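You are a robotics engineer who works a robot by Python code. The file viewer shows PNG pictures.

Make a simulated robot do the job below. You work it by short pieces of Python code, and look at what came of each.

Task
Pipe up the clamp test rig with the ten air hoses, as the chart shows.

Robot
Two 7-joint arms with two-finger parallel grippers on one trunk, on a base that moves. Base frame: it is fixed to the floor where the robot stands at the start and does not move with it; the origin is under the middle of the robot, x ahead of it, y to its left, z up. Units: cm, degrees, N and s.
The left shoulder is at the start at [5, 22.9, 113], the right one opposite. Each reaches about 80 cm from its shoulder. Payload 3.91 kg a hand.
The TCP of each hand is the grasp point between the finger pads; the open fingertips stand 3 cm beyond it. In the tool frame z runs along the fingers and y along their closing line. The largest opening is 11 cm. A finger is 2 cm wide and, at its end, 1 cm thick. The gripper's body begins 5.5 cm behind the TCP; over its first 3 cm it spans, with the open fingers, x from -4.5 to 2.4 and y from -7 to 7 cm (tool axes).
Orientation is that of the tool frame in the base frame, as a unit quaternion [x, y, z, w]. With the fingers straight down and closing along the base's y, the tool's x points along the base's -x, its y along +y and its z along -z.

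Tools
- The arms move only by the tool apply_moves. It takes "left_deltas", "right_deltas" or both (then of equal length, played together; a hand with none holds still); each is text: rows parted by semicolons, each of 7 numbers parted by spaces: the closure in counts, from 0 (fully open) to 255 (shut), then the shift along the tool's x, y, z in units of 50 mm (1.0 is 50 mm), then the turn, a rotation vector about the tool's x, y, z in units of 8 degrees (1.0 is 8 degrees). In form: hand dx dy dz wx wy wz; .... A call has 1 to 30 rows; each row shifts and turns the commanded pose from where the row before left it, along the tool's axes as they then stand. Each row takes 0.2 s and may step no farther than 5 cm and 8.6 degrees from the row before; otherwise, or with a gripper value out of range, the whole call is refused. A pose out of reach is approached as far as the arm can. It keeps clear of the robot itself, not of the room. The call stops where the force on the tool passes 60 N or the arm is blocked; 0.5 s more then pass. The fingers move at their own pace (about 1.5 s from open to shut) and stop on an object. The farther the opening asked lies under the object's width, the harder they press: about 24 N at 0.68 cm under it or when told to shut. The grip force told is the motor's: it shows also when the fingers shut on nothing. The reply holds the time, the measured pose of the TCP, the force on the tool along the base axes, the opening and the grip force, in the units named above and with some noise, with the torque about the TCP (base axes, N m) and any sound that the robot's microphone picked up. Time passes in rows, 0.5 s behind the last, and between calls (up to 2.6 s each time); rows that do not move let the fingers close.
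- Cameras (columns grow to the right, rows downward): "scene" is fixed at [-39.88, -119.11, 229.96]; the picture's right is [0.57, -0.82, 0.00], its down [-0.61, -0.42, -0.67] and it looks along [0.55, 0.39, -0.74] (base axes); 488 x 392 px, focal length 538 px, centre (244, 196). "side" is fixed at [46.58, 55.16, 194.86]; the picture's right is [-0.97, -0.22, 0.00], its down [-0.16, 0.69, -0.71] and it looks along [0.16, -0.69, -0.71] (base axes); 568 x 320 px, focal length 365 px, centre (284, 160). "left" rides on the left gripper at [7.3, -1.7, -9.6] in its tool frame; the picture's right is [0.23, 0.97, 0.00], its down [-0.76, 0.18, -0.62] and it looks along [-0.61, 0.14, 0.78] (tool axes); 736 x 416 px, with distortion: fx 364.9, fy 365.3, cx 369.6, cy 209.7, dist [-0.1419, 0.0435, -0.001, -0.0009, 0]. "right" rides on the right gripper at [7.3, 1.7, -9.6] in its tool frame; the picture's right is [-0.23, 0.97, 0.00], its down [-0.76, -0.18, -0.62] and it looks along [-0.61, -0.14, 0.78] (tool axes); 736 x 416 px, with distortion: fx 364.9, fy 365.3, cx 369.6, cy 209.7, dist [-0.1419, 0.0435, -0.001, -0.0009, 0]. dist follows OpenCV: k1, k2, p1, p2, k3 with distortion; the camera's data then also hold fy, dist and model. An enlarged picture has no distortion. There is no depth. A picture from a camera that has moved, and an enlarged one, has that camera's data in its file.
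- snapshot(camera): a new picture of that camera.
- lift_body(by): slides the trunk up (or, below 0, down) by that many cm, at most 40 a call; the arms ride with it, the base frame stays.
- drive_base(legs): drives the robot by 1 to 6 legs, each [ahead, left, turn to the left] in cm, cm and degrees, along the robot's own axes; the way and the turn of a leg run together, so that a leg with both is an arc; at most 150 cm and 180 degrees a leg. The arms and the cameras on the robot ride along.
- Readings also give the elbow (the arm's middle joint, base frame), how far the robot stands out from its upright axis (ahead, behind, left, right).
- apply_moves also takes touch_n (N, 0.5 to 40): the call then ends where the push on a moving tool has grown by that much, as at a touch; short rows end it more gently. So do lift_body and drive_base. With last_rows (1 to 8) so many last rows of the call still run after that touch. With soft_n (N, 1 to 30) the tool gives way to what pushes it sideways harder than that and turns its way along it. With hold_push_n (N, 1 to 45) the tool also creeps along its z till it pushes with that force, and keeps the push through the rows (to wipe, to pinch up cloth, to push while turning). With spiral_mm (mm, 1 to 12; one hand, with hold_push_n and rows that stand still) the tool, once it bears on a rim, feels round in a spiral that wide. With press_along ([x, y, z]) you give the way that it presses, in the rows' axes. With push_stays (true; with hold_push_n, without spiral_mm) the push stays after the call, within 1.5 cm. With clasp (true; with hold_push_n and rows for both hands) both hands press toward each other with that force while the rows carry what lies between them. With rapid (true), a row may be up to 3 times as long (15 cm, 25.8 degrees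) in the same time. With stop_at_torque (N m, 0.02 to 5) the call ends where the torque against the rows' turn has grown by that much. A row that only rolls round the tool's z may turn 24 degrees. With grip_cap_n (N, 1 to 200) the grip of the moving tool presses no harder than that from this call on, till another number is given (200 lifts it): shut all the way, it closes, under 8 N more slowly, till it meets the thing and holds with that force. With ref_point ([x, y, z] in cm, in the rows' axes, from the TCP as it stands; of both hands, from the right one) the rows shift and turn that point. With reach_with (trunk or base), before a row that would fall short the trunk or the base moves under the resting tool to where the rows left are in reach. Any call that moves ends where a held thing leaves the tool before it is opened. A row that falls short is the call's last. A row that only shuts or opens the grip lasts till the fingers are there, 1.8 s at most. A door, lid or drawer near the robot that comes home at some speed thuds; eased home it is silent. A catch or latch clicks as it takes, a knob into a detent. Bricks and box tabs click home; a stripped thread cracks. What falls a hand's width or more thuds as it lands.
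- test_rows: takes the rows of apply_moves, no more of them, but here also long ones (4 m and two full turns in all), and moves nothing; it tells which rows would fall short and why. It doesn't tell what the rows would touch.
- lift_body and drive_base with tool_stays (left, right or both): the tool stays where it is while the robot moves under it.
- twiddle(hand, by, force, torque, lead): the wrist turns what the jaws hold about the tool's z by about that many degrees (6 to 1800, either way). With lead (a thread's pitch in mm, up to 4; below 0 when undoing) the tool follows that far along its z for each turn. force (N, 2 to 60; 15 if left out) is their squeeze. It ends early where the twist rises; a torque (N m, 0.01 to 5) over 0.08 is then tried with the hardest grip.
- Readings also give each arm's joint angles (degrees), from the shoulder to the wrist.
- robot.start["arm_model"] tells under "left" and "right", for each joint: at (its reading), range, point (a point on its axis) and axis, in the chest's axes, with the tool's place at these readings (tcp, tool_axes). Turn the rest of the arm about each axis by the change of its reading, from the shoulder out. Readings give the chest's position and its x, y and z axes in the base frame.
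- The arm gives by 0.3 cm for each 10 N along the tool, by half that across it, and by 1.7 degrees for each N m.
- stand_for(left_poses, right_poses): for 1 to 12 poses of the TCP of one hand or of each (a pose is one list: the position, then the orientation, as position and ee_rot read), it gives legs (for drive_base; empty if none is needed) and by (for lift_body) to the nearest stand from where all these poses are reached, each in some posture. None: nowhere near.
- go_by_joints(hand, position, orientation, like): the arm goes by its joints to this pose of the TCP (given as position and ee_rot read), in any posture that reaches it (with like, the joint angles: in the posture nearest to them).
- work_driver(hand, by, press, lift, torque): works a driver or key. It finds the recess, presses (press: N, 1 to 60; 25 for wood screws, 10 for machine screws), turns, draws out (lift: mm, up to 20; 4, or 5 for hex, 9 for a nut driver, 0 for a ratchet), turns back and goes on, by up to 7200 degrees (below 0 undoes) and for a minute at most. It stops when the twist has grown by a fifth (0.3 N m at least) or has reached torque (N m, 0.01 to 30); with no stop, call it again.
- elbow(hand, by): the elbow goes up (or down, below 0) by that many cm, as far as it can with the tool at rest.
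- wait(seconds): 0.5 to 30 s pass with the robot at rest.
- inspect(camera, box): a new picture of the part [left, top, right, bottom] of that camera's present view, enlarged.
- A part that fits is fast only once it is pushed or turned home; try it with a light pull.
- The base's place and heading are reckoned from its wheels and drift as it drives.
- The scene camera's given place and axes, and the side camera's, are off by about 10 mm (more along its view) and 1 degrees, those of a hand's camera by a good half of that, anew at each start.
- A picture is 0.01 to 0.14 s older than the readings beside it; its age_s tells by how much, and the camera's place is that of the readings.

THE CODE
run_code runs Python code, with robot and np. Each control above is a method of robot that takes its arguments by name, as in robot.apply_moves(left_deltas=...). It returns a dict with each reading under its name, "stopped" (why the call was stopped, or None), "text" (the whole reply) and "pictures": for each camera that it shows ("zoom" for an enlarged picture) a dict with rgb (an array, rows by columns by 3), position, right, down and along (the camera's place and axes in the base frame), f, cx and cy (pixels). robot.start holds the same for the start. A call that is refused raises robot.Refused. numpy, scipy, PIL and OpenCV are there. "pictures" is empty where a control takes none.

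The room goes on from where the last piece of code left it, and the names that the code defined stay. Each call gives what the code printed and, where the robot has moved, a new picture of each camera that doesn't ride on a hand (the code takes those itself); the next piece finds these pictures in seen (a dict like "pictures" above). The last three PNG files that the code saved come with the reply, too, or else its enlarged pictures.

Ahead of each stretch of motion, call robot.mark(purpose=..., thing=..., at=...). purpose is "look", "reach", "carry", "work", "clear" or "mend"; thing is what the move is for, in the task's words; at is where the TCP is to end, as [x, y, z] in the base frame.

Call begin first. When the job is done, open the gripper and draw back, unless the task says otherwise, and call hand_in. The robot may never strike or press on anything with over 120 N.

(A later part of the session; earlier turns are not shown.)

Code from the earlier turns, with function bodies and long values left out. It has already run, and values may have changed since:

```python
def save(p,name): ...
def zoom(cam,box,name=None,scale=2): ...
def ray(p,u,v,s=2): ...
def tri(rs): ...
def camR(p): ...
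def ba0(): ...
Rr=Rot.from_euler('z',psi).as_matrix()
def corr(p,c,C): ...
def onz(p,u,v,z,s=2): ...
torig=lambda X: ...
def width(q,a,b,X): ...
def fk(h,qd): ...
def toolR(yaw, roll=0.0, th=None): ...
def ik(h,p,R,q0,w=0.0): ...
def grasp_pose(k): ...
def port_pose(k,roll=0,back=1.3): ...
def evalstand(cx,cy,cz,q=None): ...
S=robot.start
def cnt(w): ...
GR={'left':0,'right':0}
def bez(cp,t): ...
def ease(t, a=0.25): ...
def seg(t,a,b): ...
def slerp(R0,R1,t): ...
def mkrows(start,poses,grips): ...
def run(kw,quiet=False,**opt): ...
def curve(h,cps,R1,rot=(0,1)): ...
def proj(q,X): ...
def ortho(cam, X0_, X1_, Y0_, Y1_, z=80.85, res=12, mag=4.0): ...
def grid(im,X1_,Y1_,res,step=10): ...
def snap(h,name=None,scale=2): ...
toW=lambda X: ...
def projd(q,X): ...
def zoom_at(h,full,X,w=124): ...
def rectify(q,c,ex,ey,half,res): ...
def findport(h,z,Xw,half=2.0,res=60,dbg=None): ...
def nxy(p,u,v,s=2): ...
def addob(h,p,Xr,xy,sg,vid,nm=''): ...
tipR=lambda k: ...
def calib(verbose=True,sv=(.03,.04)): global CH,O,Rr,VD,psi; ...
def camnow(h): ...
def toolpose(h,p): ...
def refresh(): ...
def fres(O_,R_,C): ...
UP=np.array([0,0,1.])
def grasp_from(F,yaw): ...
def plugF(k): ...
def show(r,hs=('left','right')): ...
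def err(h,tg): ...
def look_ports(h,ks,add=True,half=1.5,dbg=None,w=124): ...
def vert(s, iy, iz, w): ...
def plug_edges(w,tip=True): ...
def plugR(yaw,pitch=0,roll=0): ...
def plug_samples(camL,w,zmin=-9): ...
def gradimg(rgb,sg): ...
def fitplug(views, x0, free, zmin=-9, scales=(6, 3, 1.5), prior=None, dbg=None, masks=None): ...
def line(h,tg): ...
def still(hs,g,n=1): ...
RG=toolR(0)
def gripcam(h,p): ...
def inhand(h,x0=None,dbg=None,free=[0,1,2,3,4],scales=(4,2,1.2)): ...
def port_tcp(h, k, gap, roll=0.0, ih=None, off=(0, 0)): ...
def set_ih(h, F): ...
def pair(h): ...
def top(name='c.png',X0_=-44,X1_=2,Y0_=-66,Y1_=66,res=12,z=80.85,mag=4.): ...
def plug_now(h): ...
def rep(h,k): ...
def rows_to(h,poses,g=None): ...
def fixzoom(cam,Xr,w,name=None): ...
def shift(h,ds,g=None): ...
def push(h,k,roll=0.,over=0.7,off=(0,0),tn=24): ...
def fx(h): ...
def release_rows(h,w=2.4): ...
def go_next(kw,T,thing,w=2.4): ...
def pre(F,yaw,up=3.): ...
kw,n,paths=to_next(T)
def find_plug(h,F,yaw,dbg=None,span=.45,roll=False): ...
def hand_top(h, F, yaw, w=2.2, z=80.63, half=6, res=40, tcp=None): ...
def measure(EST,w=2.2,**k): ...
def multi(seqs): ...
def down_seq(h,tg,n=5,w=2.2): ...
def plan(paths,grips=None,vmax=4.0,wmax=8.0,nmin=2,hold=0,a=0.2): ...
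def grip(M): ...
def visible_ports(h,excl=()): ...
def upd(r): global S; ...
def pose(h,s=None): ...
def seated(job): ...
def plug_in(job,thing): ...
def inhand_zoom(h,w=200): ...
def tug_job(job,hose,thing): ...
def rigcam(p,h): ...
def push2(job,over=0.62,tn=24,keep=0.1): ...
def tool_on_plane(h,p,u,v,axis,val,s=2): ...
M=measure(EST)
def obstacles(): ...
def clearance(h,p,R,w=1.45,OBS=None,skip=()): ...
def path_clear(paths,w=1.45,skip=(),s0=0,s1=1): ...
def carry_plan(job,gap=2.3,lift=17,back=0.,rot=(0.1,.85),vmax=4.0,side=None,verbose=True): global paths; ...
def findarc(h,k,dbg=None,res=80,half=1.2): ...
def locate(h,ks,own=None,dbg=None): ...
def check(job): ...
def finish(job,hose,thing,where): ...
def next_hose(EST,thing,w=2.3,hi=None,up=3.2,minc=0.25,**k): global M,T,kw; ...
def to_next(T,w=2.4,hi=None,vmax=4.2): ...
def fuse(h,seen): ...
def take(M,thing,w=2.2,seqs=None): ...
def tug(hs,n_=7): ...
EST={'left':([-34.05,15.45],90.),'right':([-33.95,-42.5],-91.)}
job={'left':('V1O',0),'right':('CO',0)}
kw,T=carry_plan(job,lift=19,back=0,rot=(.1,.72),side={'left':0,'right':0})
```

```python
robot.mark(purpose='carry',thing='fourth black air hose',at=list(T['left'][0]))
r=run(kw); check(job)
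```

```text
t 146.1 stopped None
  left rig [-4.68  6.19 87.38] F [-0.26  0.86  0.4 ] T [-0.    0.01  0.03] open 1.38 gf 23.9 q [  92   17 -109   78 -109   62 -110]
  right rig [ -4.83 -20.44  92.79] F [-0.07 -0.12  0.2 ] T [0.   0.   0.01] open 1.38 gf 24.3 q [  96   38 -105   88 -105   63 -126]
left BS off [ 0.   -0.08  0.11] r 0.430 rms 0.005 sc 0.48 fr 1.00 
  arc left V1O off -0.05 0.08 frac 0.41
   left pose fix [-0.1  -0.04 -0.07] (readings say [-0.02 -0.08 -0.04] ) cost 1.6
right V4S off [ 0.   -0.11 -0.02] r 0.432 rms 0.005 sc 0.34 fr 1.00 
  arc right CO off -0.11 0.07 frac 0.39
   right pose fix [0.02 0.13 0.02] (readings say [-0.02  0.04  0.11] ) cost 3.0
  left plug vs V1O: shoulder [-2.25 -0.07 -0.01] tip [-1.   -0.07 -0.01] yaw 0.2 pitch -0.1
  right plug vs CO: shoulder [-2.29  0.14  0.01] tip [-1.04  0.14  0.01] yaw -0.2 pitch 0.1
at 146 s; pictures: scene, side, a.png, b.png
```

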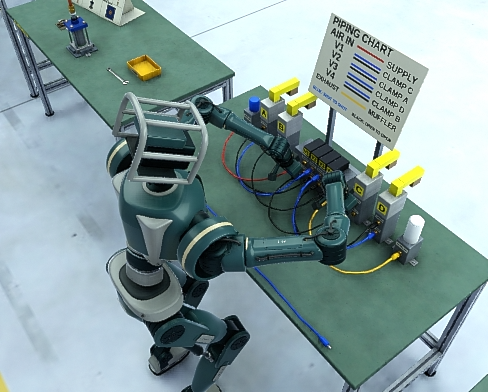

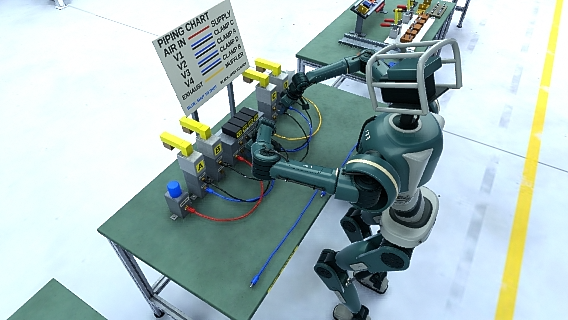

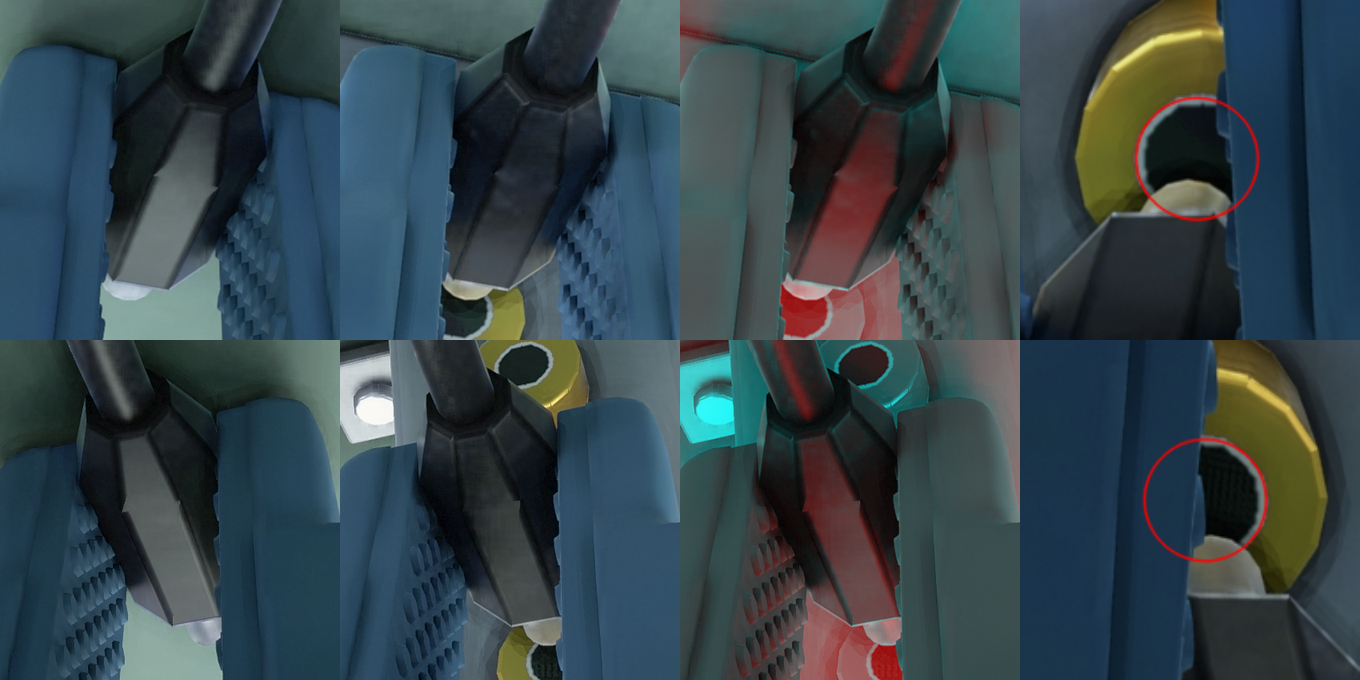

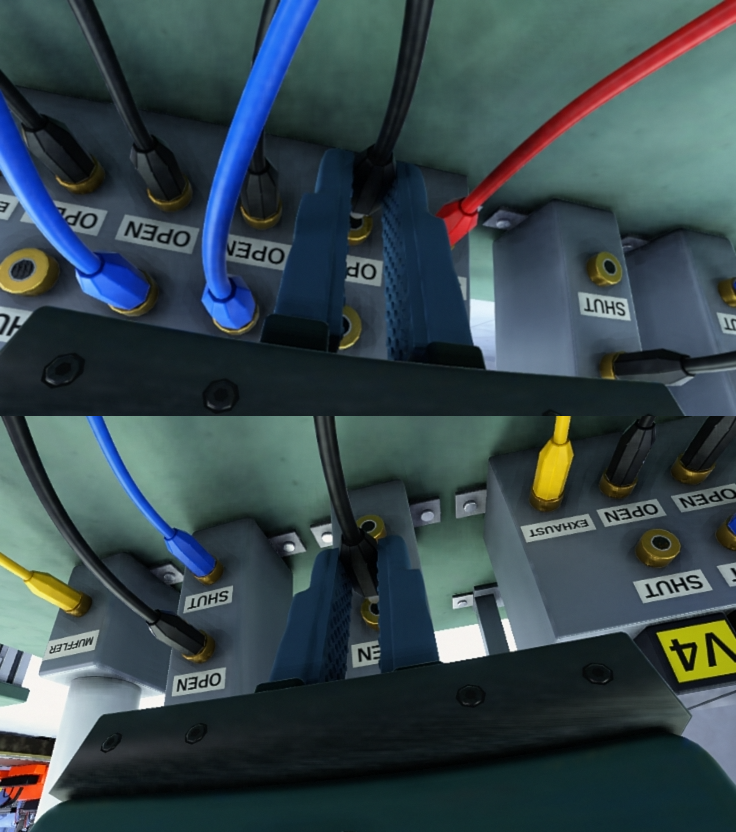

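```python
finish(job,'K4','fourth black air hose','V1 OPEN and clamp C OPEN')
```

```text
t 148.5 stopped None
  left rig [-2.4   6.25 87.41] F [-15.12   0.74   0.61] T [0.   0.23 0.04] open 1.38 gf 24.3 q [  90   15 -108   69 -106   61 -117]
  right rig [ -2.43 -20.53  92.77] F [-11.06   0.15  -1.28] T [0.   0.27 0.02] open 1.38 gf 24.3 q [  95   35 -104   79 -102   63 -132]
   heard: snap, snap
  left plug vs V1O: shoulder [ 0.09 -0.05  0.03] tip [ 1.34 -0.05  0.01] yaw 0.0 pitch -0.6
  right plug vs CO: shoulder [ 0.04 -0.01  0.05] tip [ 1.29 -0.    0.03] yaw 0.4 pitch -0.8
t 149.4 stopped None
  left rig [-2.43  6.3  87.37] F [ 4.83 -3.95 -0.8 ] T [-0.1  -0.08 -0.1 ] open 1.38 gf 23.6 q [  91   16 -108   72 -108   60 -115]
  right rig [ -2.46 -20.62  92.64] F [ 8.72  3.05 -2.57] T [ 0.03 -0.17  0.1 ] open 1.38 gf 24.5 q [  95   36 -104   82 -104   62 -130]
  left plug vs V1O: shoulder [ 0.1  -0.03  0.03] tip [ 1.35 -0.03  0.04] yaw -0.3 pitch 0.4
  right plug vs CO: shoulder [ 0.07 -0.1  -0.03] tip [ 1.32 -0.09 -0.02] yaw 0.5 pitch 0.5
at 149 s; pictures: scene, side, a.png, b.png
```

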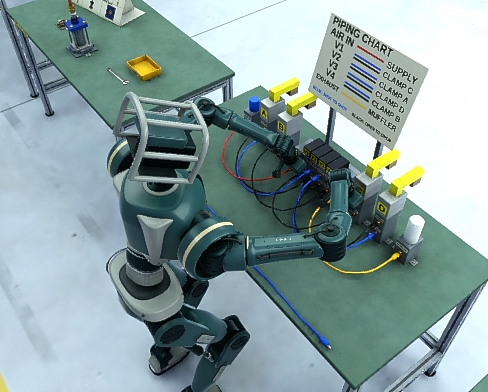

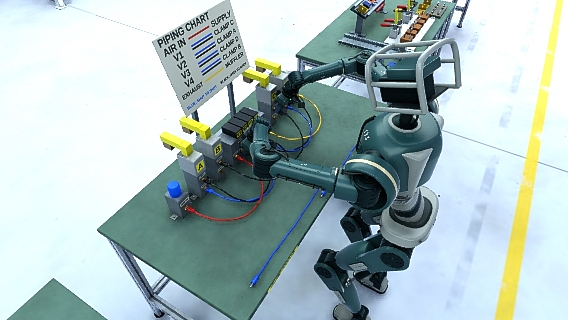

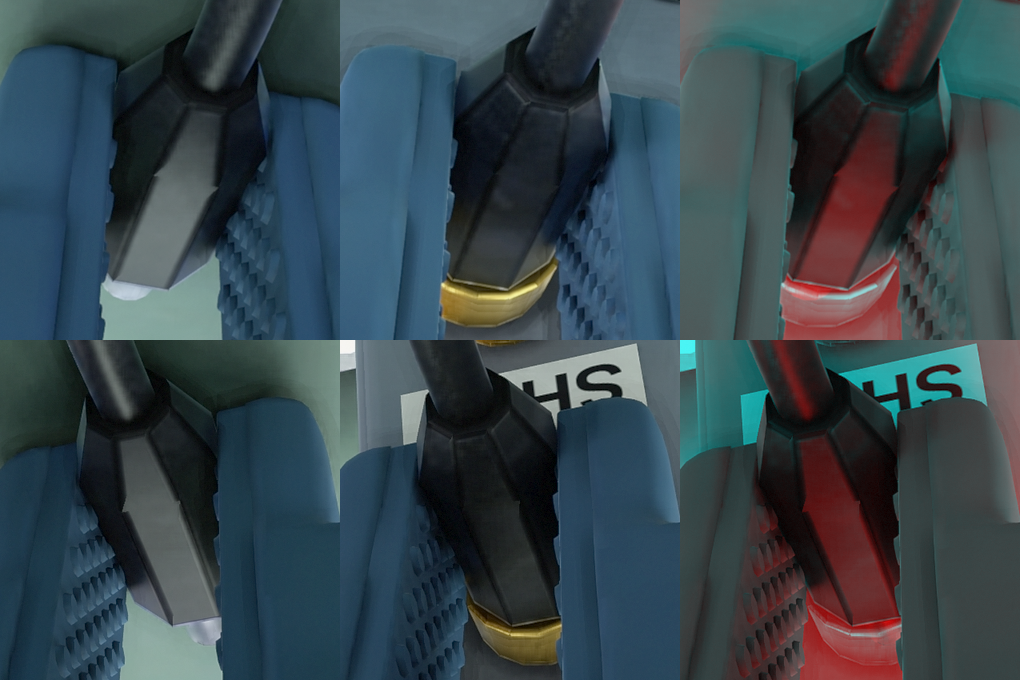

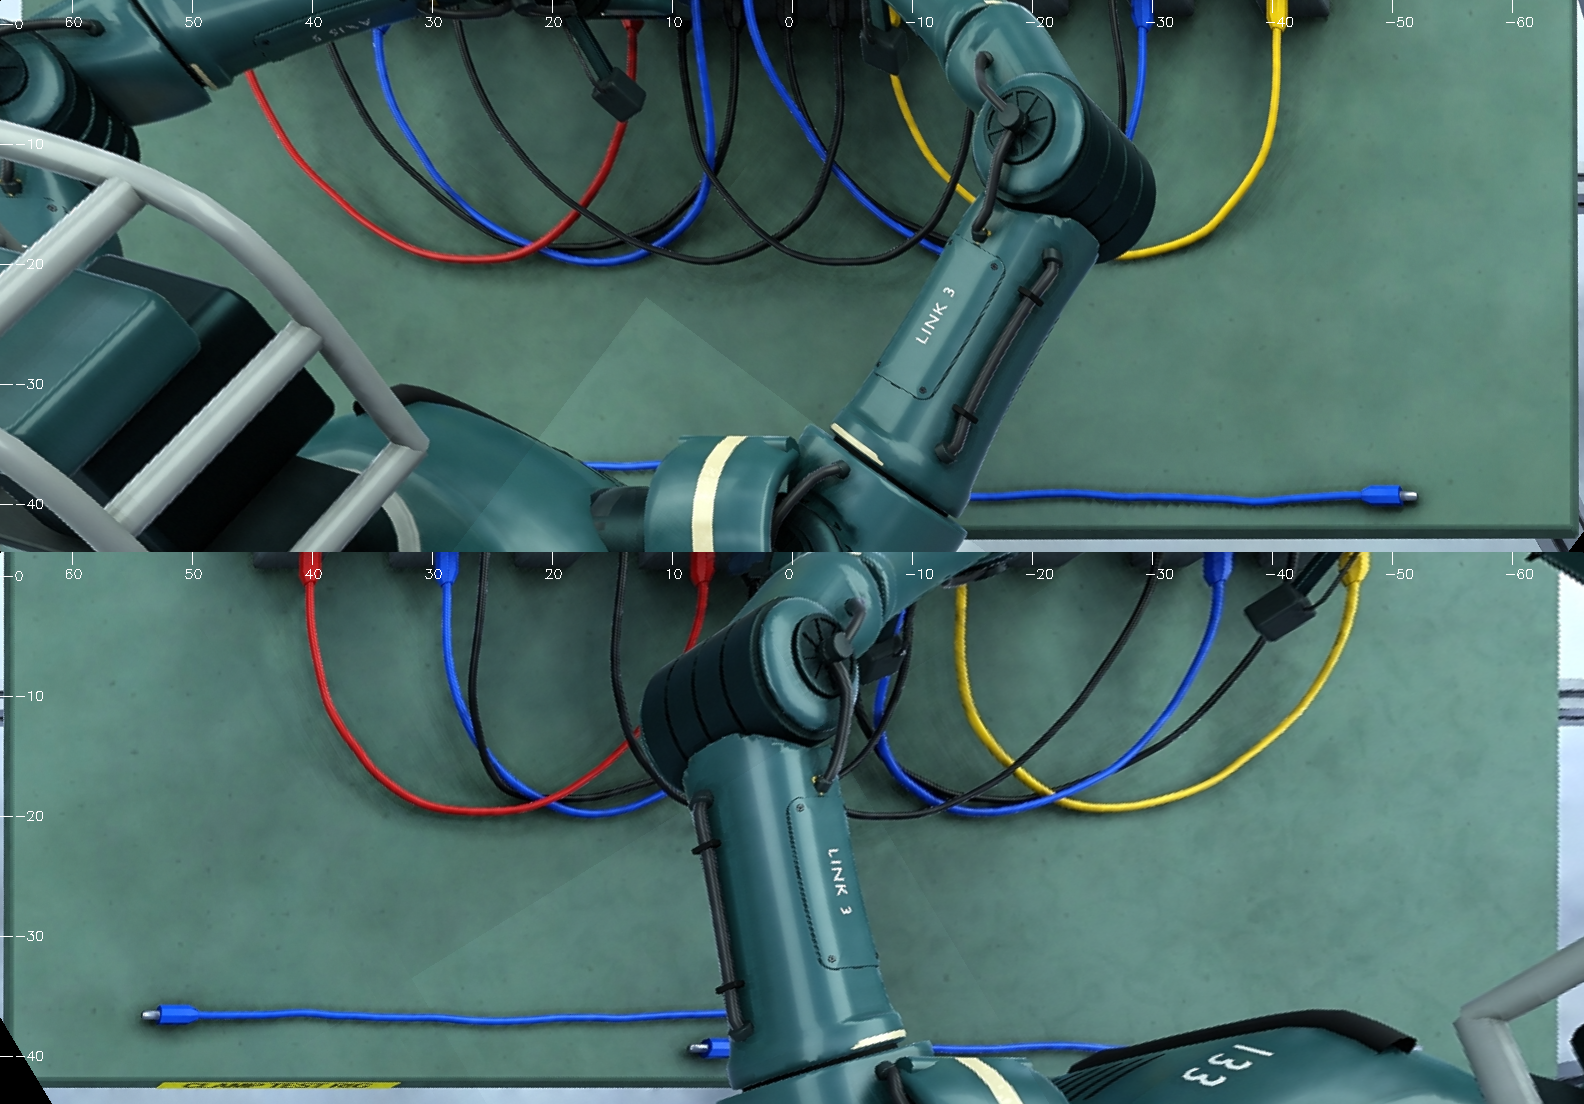

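```python
EST={'left':([-36.7,52.9],90.),'right':([-36.7,-5.2],-90.)}
next_hose(EST,'third blue air hose',hi={'left':101,'right':97})
```

```text
21 every row is in reach
  clearance left ((0.76, 'tip', 'port V1S'), np.float64(0.12))
  clearance right ((1.36, 'tip', 'rig'), np.float64(0.02))
t 154.8 stopped None
  left rig [-36.76  50.43  86.77] F [0.02 0.63 0.1 ] T [0. 0. 0.] open 2.29 gf 0.1 q [ 106  104 -124  127 -127   90  -61]
  right rig [-36.68  -2.89  87.  ] F [ 0.24 -0.45 -0.1 ] T [0.04 0.04 0.01] open 2.24 gf 0.2 q [  95    0 -111  112  -84   92   19]
plug left [-36.83, 52.96, 89.39, 0.0] s 0.62 | free z 81.21 pitch -1.0 roll -2.2 s 0.64
plug right [-36.84, -5.28, -89.86, 0.0] s 0.62 | free z 81.07 pitch 1.0 roll 2.2 s 0.63
at 155 s; pictures: scene, side, a.png
```

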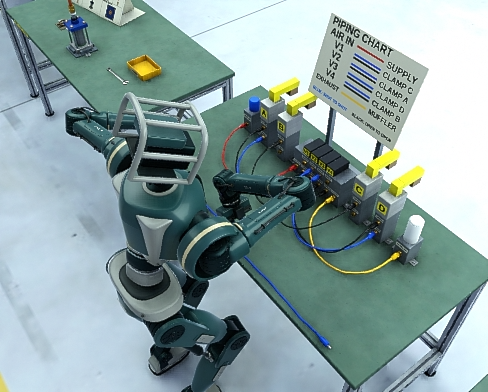

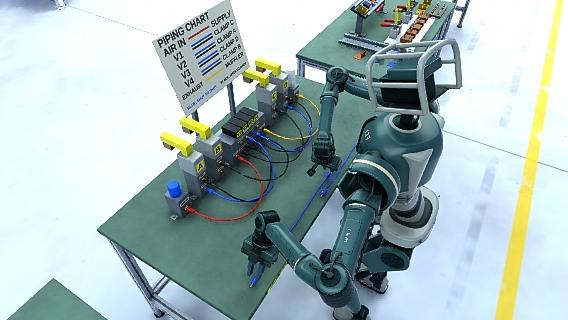

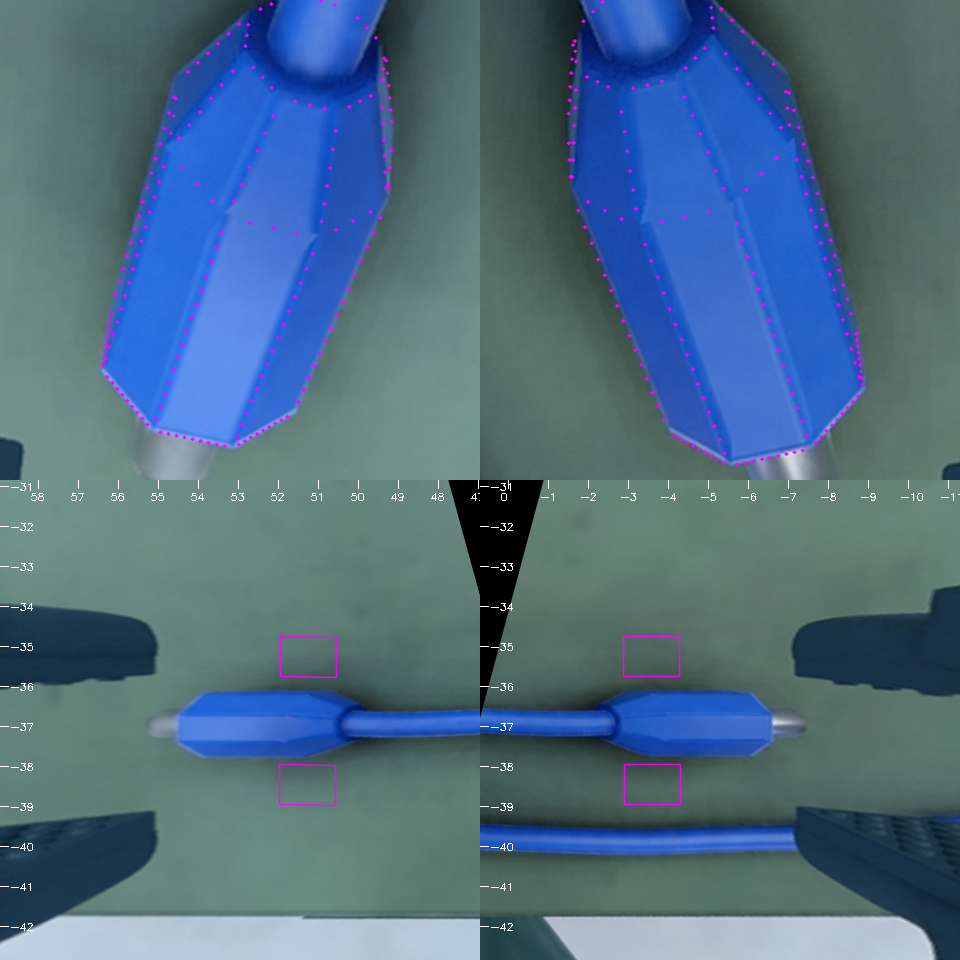

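```python
r=take(M,'third blue air hose',w=2.15)
job={'left':('BS',-45),'right':('V4S',0)}
kw,T=carry_plan(job,lift=19,back=0,rot=(.1,.75),side={'left':-8,'right':-5})
```

```text
t 157.4 stopped None
  left rig [-36.83  50.23  83.62] F [-0.1  -0.09 -0.13] T [-0.    0.04 -0.01] open 1.36 gf 23.7 q [ 100  101 -126  124 -129   83  -58]
  right rig [-36.9   -2.84  83.68] F [-0.11 -0.22  0.51] T [0.   0.05 0.  ] open 1.37 gf 24.2 q [  92   -1 -115  110  -89   89   20]
IH left [2.736, 0.0, -2.559, 0.0, 0.182, 0.0, 1.47]
   seen [2.64, 0.03, 0.26] s 0.53
IH right [2.435, 0.0, -2.628, 0.0, -0.009, 0.0, 1.47]
   seen [2.52, -0.02, 0.01] s 0.53
23 every row is in reach
0.0 [-36.83  50.23  83.62] [-36.9   -2.84  83.68] 53.1
0.1 [-35.82  48.82  91.71] [-35.88  -3.14  91.78] 52.0
0.2 [-32.81  44.38  97.6 ] [-32.84  -4.09  97.74] 48.5
0.3 [-28.27  37.61 101.06] [-28.25  -5.51 101.49] 43.1
0.4 [-22.95  29.97 102.04] [-22.88  -7.07 103.05] 37.1
0.5 [-17.66  23.05 100.77] [-17.54  -8.38 102.67] 31.5
0.6 [-13.08  18.07  97.79] [-12.91  -9.13 100.78] 27.4
0.7 [-9.59 15.61 93.95] [-9.4  -9.16 98.03] 25.1
0.8 [-7.28 15.5  90.22] [-7.08 -8.5  95.15] 24.5
0.9 [-5.91 16.93 87.57] [-5.7  -7.39 92.95] 24.9
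1.0 [-4.98 18.66 86.63] [-4.78 -6.3  92.11] 25.5
  clearance left ((0.44, 'finger', 'hose BO'), np.float64(1.0))
  clearance right ((1.7, 'tip', 'plug V3S'), np.float64(1.0))
  seated left [(0.77, 'finger', 'plug BO'), (0.45, 'finger', 'plug BO')]
  seated right [(1.12, 'tip', 'rig'), (1.12, 'tip', 'rig')]
at 157 s; pictures: scene, side, a.png
```

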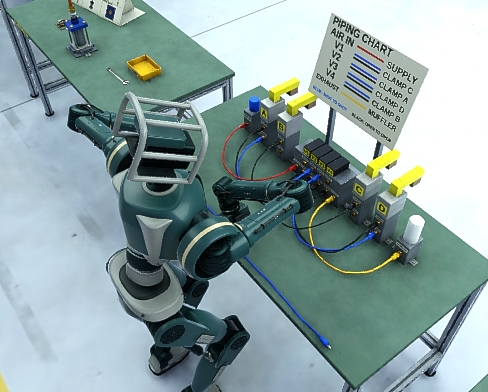

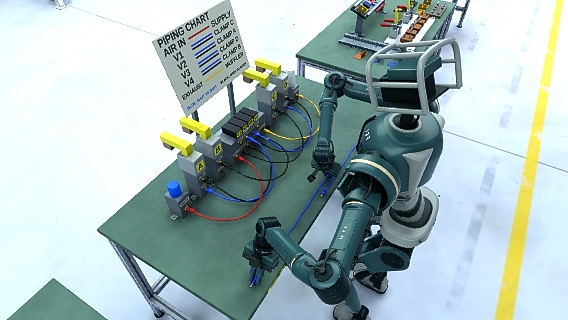

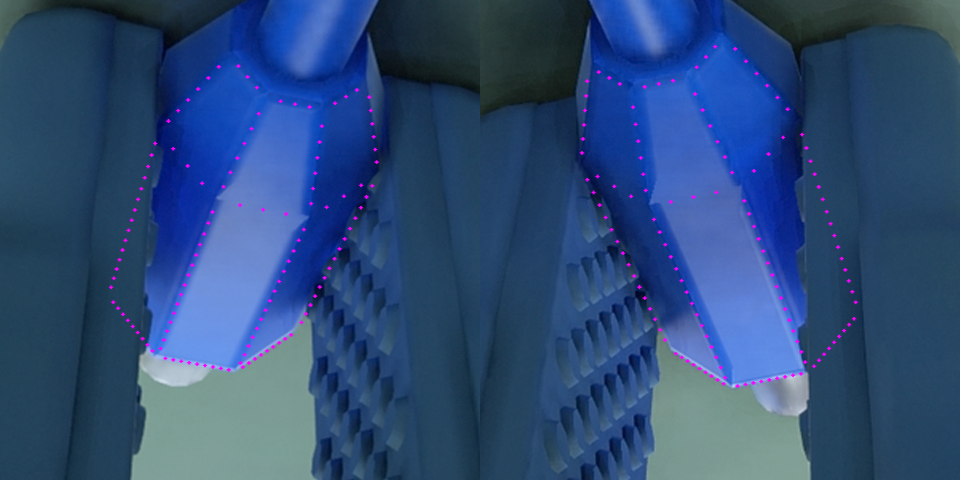

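```python
def handgap(paths,rolled):
    other='right' if rolled=='left' else 'left'; out=[]
    for s in np.linspace(.3,1,29):
        p,R=paths[rolled](s); wr=p-19*R[:,2]; q,Q=paths[other](s); L=(wr-q)@Q
        d=min(np.linalg.norm(np.maximum(0,np.maximum(np.array(lo)-L,L-np.array(hi)))) for lo,hi in(([-2.5,-5.4,-10.5],[2.5,5.4,-5.5]),([-4,-5.5,-24],[4,5.5,-14]),([6,-3.7,-12.8],[10.2,3.7,-8.6])))
        out.append((round(d,1),round(s,2)))
    return min(out)
g=handgap(paths,'left'); print('wrist centre to other hand',g)
if g[0]>6:
    robot.mark(purpose='carry',thing='third blue air hose',at=list(T['left'][0]))
    r=run(kw); check(job); fixzoom('side',[-10,12,86],130,'c.png')
```

```text
wrist centre to other hand (np.float64(6.0), np.float64(0.62))
at 157 s; pictures: none, as the robot has not moved
```

```python
kw,T=carry_plan(job,lift=19,back=0,rot=(.1,.78),side={'left':-7.5,'right':-9},verbose=False)
g=handgap(paths,'left'); print('wrist centre to other hand',g)
if g[0]>7 and 'every row is in reach' in robot.test_rows(**kw)['text']:
    robot.mark(purpose='carry',thing='third blue air hose',at=list(T['left'][0]))
    r=run(kw); check(job); fixzoom('side',[-10,12,86],130,'c.png')
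```

```text
23 every row is in reach
  clearance left ((0.44, 'finger', 'hose BO'), np.float64(1.0))
  clearance right ((1.7, 'tip', 'plug V3S'), np.float64(1.0))
  seated left [(0.77, 'finger', 'plug BO'), (0.45, 'finger', 'plug BO')]
  seated right [(1.12, 'tip', 'rig'), (1.12, 'tip', 'rig')]
wrist centre to other hand (np.float64(7.6), np.float64(1.0))
t 162.4 stopped None
  left rig [-4.93 18.78 86.67] F [-0.12  0.07  0.5 ] T [-0.    0.01  0.07] open 1.36 gf 24.0 q [  94   12 -126   75 -119   86 -117]
  right rig [-4.73 -6.25 91.91] F [-0.17 -0.47 -0.2 ] T [-0.01 -0.    0.01] open 1.37 gf 24.5 q [  95   17 -105   78 -106   66 -114]
  arc left BS off 0.02 0.07 frac 0.35
   left pose fix [-0.09 -0.06  0.  ] (readings say [-0.08 -0.04  0.07] ) cost 0.7
right V1S off [-0.   -0.08  0.04] r 0.432 rms 0.005 sc 0.48 fr 1.00 
right CS off [-0.   -0.11  0.02] r 0.434 rms 0.005 sc 0.49 fr 1.00 
  arc right V4S off -0.09 -0.05 frac 0.43
   right pose fix [ 0.02  0.1  -0.04] (readings say [-0.08  0.03 -0.03] ) cost 2.3
  left plug vs BS: shoulder [-2.24  0.1  -0.02] tip [-0.99  0.1  -0.01] yaw 0.1 pitch 0.4
  right plug vs V4S: shoulder [-2.17  0.11 -0.22] tip [-0.92  0.11 -0.22] yaw -0.2 pitch -0.3
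at 162 s; pictures: scene, side, a.png, b.png, c.png
```

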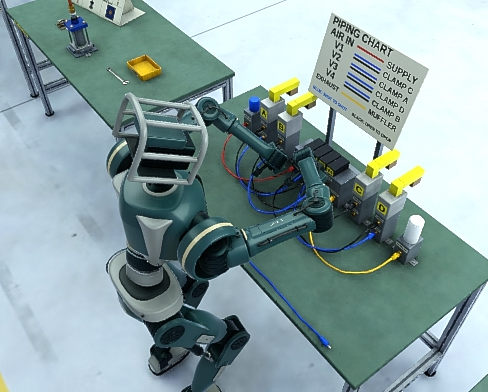

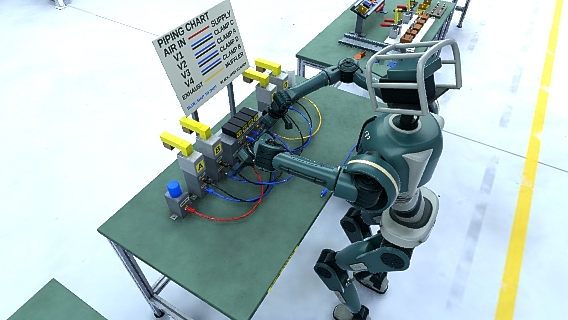

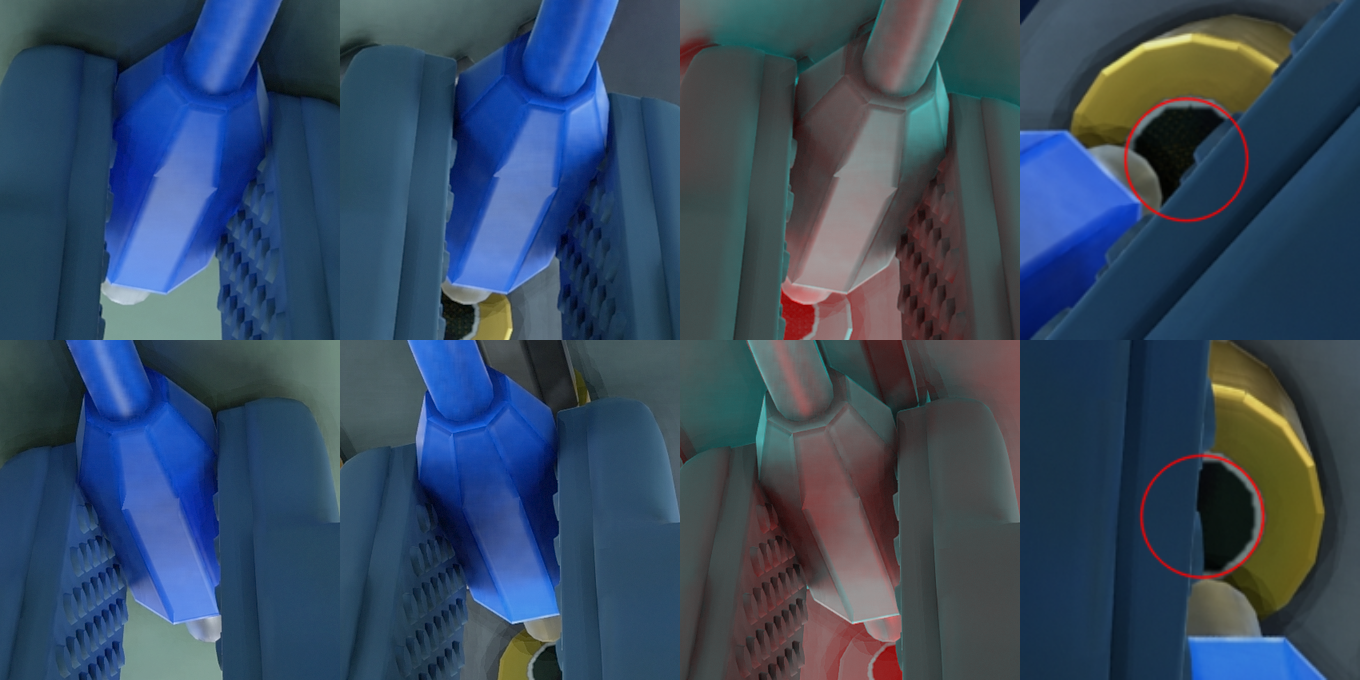

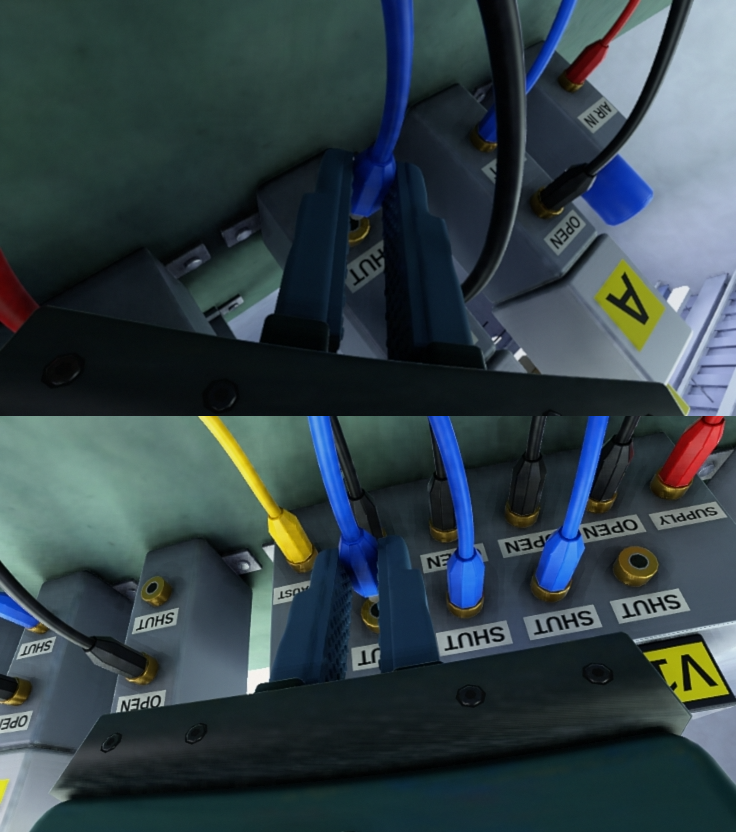

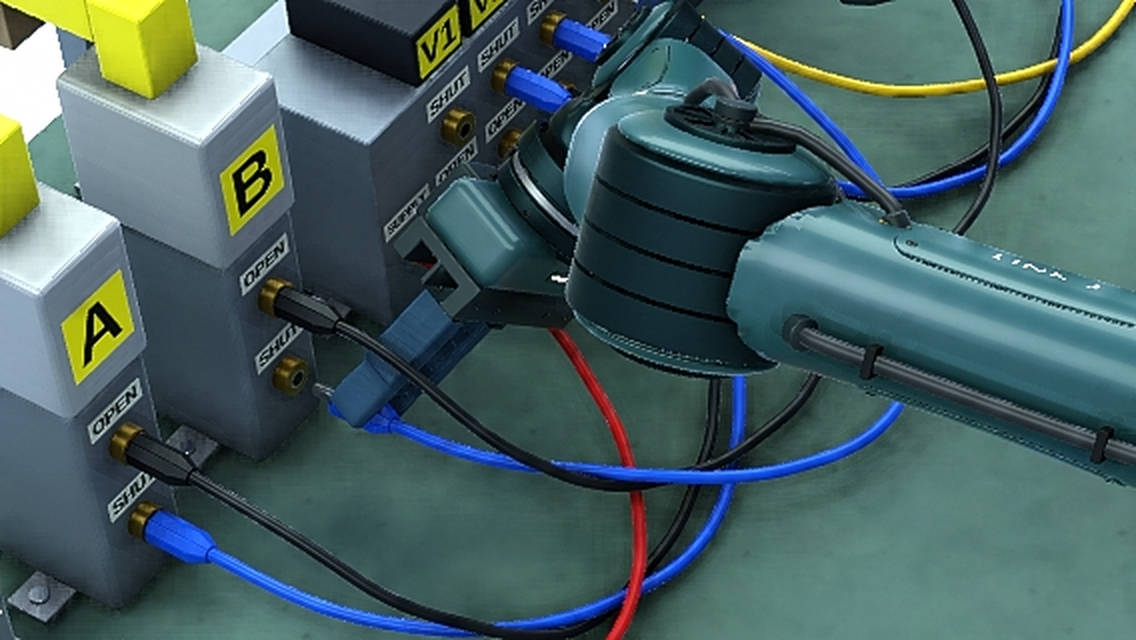

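```python
finish(job,'B3','third blue air hose','clamp B SHUT and V4 SHUT')
```

```text
t 164.8 stopped None
  left rig [-2.45 18.65 86.66] F [-11.01   2.03   0.4 ] T [0.01 0.19 0.26] open 1.36 gf 24.4 q [  92    8 -126   65 -118   84 -124]
  right rig [-2.36 -6.33 92.08] F [-14.11   0.33  -0.44] T [0.05 0.34 0.01] open 1.37 gf 24.0 q [  94   14 -104   70 -103   66 -120]
   heard: snap, snap
  left plug vs BS: shoulder [0.2  0.02 0.  ] tip [ 1.45  0.02 -0.01] yaw 0.4 pitch -0.6
  right plug vs V4S: shoulder [ 0.09 -0.02 -0.05] tip [ 1.34 -0.01 -0.06] yaw 0.3 pitch -0.6
t 165.7 stopped None
  left rig [-2.61 18.77 86.57] F [ 9.01  1.44 -0.32] T [ 0.06 -0.17 -0.09] open 1.36 gf 23.5 q [  93   10 -126   68 -119   84 -122]
  right rig [-2.43 -6.36 92.05] F [ 6.25  2.79 -0.4 ] T [ 0.08 -0.12  0.09] open 1.37 gf 23.9 q [  94   16 -104   73 -105   65 -118]
  left plug vs BS: shoulder [ 0.1   0.1  -0.04] tip [ 1.35  0.1  -0.03] yaw -0.4 pitch 0.4
  right plug vs V4S: shoulder [ 0.07 -0.05 -0.04] tip [ 1.32 -0.04 -0.02] yaw 0.3 pitch 0.6
at 166 s; pictures: scene, side, a.png, b.png
```

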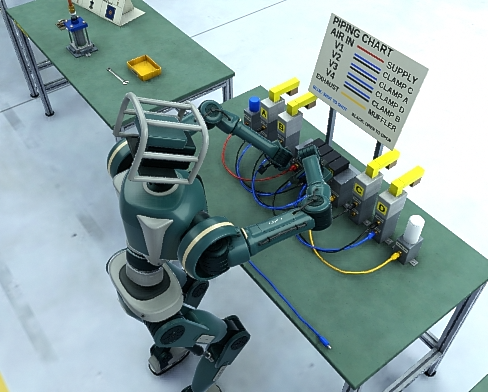

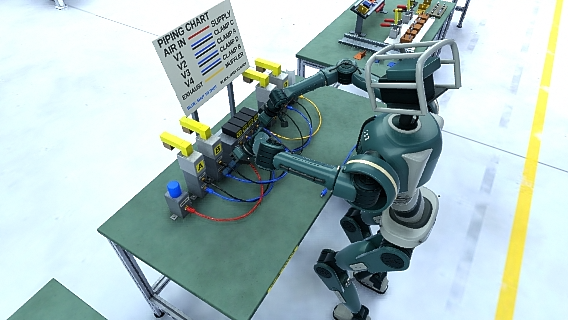

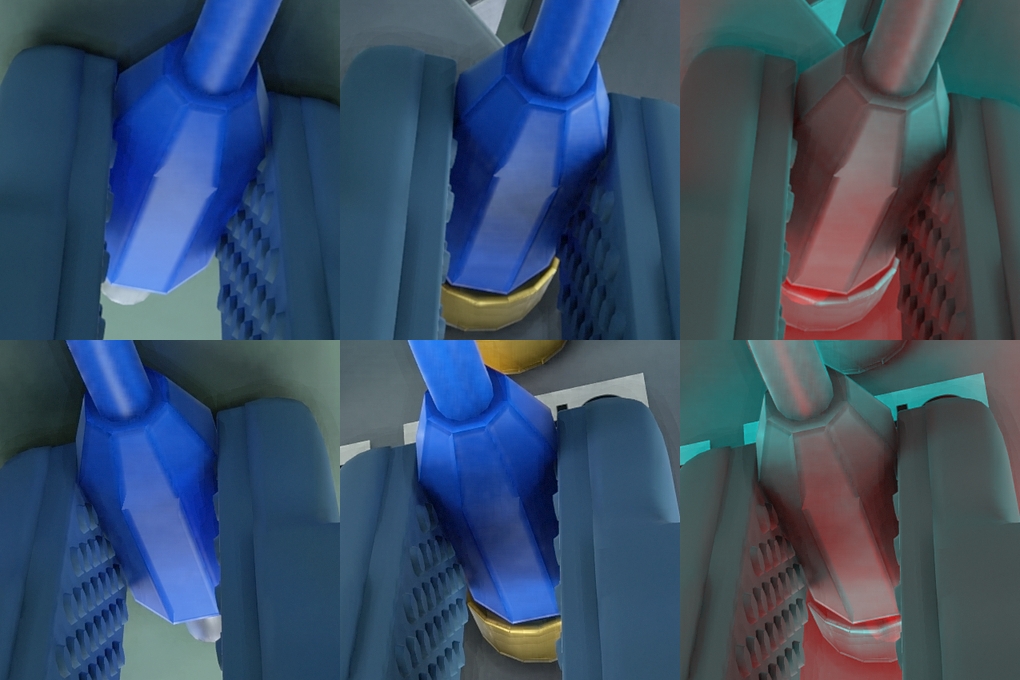

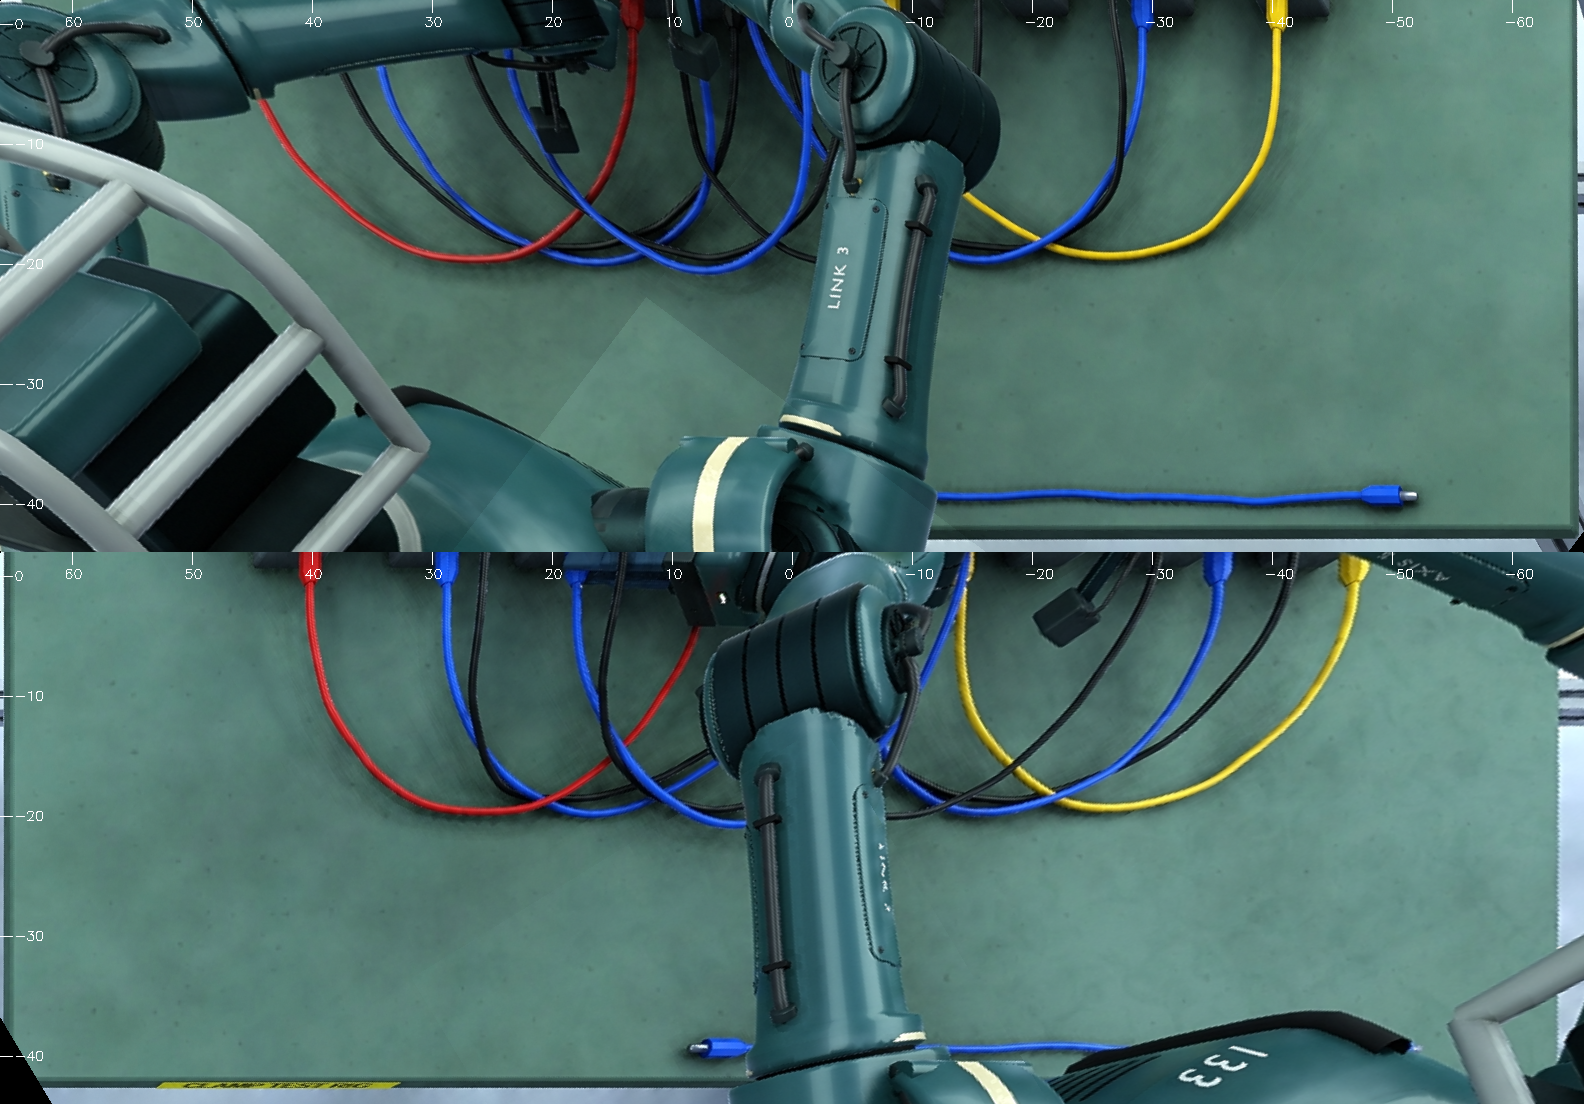

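```python
def handgap(paths,rolled,s0=0):
    other='right' if rolled=='left' else 'left'; out=[]
    for s in np.linspace(s0,1,41):
        p,R=paths[rolled](s); wr=p-19*R[:,2]; q,Q=paths[other](s); L=(wr-q)@Q
        d=min(np.linalg.norm(np.maximum(0,np.maximum(np.array(lo)-L,L-np.array(hi)))) for lo,hi in(([-2.5,-5.4,-10.5],[2.5,5.4,-5.5]),([-4,-5.5,-24],[4,5.5,-14]),([6,-3.7,-12.8],[10.2,3.7,-8.6])))
        out.append((round(float(d),1),round(float(s),2)))
    return min(out)
EARLY={'left':0,'right':0}
def to_next(T,w=2.4,hi=None,vmax=4.2):
    global paths
    paths={}
    for h in T:
        p0,R0=pose(h); G=R0@RG.T; top_=toW([0,0,99 if hi is None else hi[h]])[2]; e=Rr@[0,EARLY[h],0]
        c0=p0+G@np.array([-.7,0,5.]); c1=p0+G@np.array([-2.5,0,10.])+e; c2=p0+G@np.array([-8.,0,11.])+1.6*e; c2[2]=max(c2[2],top_+1)
        c3=T[h][0].copy(); c3[2]=top_+1
        paths[h]=curve(h,[c0,c1,c2,c3,T[h][0]+6*UP,T[h][0]],T[h][1],rot=(0.22,0.92))
    kw,n=plan(paths,{h:(lambda t,h=h:GR[h] if t<.3 else cnt(w)) for h in T},vmax=vmax,wmax=8.3)
    return kw,n,paths
EARLY['right']=-12
EST={'left':([-39.6,7.25],90.),'right':([-39.55,-50.8],-90.)}
next_hose(EST,'fourth blue air hose',hi={'left':98,'right':98},minc=99)
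print(handgap(paths,'left'))
```

```text
21 every row is in reach
  clearance left ((0.39, 'finger', 'plug BO'), np.float64(0.02))
  clearance right ((1.4, 'tip', 'rig'), np.float64(0.02))
0.0 [-2.61 18.68 86.63] [-2.65 -6.47 92.04]
0.1 [-3.25 16.59 88.78] [-3.31 -7.99 94.96]
0.2 [-4.75 14.67 90.97] [ -4.83 -11.71  97.47]
0.3 [-7.68 12.88 93.09] [ -7.76 -16.88  99.25]
0.4 [-12.32  11.16  94.85] [-12.39 -23.03 100.09]
0.5 [-18.44   9.46  95.97] [-18.49 -29.68  99.9 ]
0.6 [-25.3    7.83  96.16] [-25.33 -36.22  98.7 ]
0.7 [-31.76   6.41  95.27] [-31.76 -41.89  96.59]
0.8 [-36.63   5.37  93.26] [-36.6  -45.93  93.73]
0.9 [-39.13   4.85  90.3 ] [-39.09 -47.93  90.37]
1.0 [-39.6    4.75  86.79] [-39.55 -48.3   86.79]
(7.2, 0.05)
at 166 s; pictures: scene, side
```

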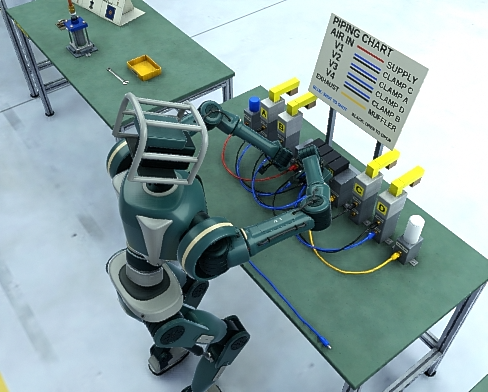

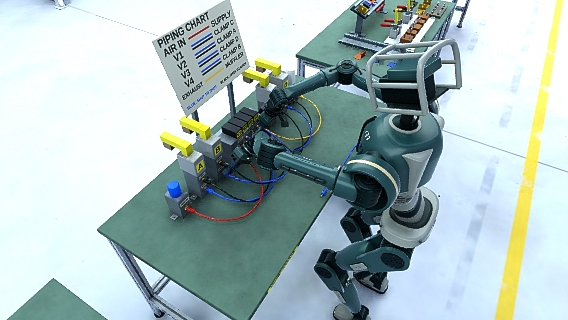

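```python
EARLY['right']=-7
kw,n,paths=to_next(T,w=2.3,hi={'left':98,'right':98}); g=handgap(paths,'left'); print(g)
if g[0]>=6.8: next_hose(EST,'fourth blue air hose',hi={'left':98,'right':98})
```

```text
(6.7, 0.1)
at 166 s; pictures: none, as the robot has not moved
```

```python
EARLY['right']=-8.5
next_hose(EST,'fourth blue air hose',hi={'left':98,'right':98}); EARLY['right']=0
```

```text
21 every row is in reach
  clearance left ((0.39, 'finger', 'plug BO'), np.float64(0.02))
  clearance right ((1.4, 'tip', 'rig'), np.float64(0.02))
t 171.1 stopped None
  left rig [-39.64   4.82  86.89] F [0.27 0.82 0.3 ] T [ 0.    0.02 -0.05] open 2.28 gf 0.1 q [ 105   -2 -119  120  -79   80   24]
  right rig [-39.76 -48.18  86.87] F [0.03 0.95 0.2 ] T [-0.    0.01 -0.01] open 2.28 gf 0.0 q [ 104  106 -124  134 -128   92  -58]
plug left [-39.48, 7.3, 90.24, 0.0] s 0.62 | free z 81.13 pitch 0.4 roll -2.5 s 0.64
plug right [-39.69, -51.01, -89.95, 0.0] s 0.64 | free z 81.15 pitch 0.7 roll 2.0 s 0.66
at 171 s; pictures: scene, side, a.png
```

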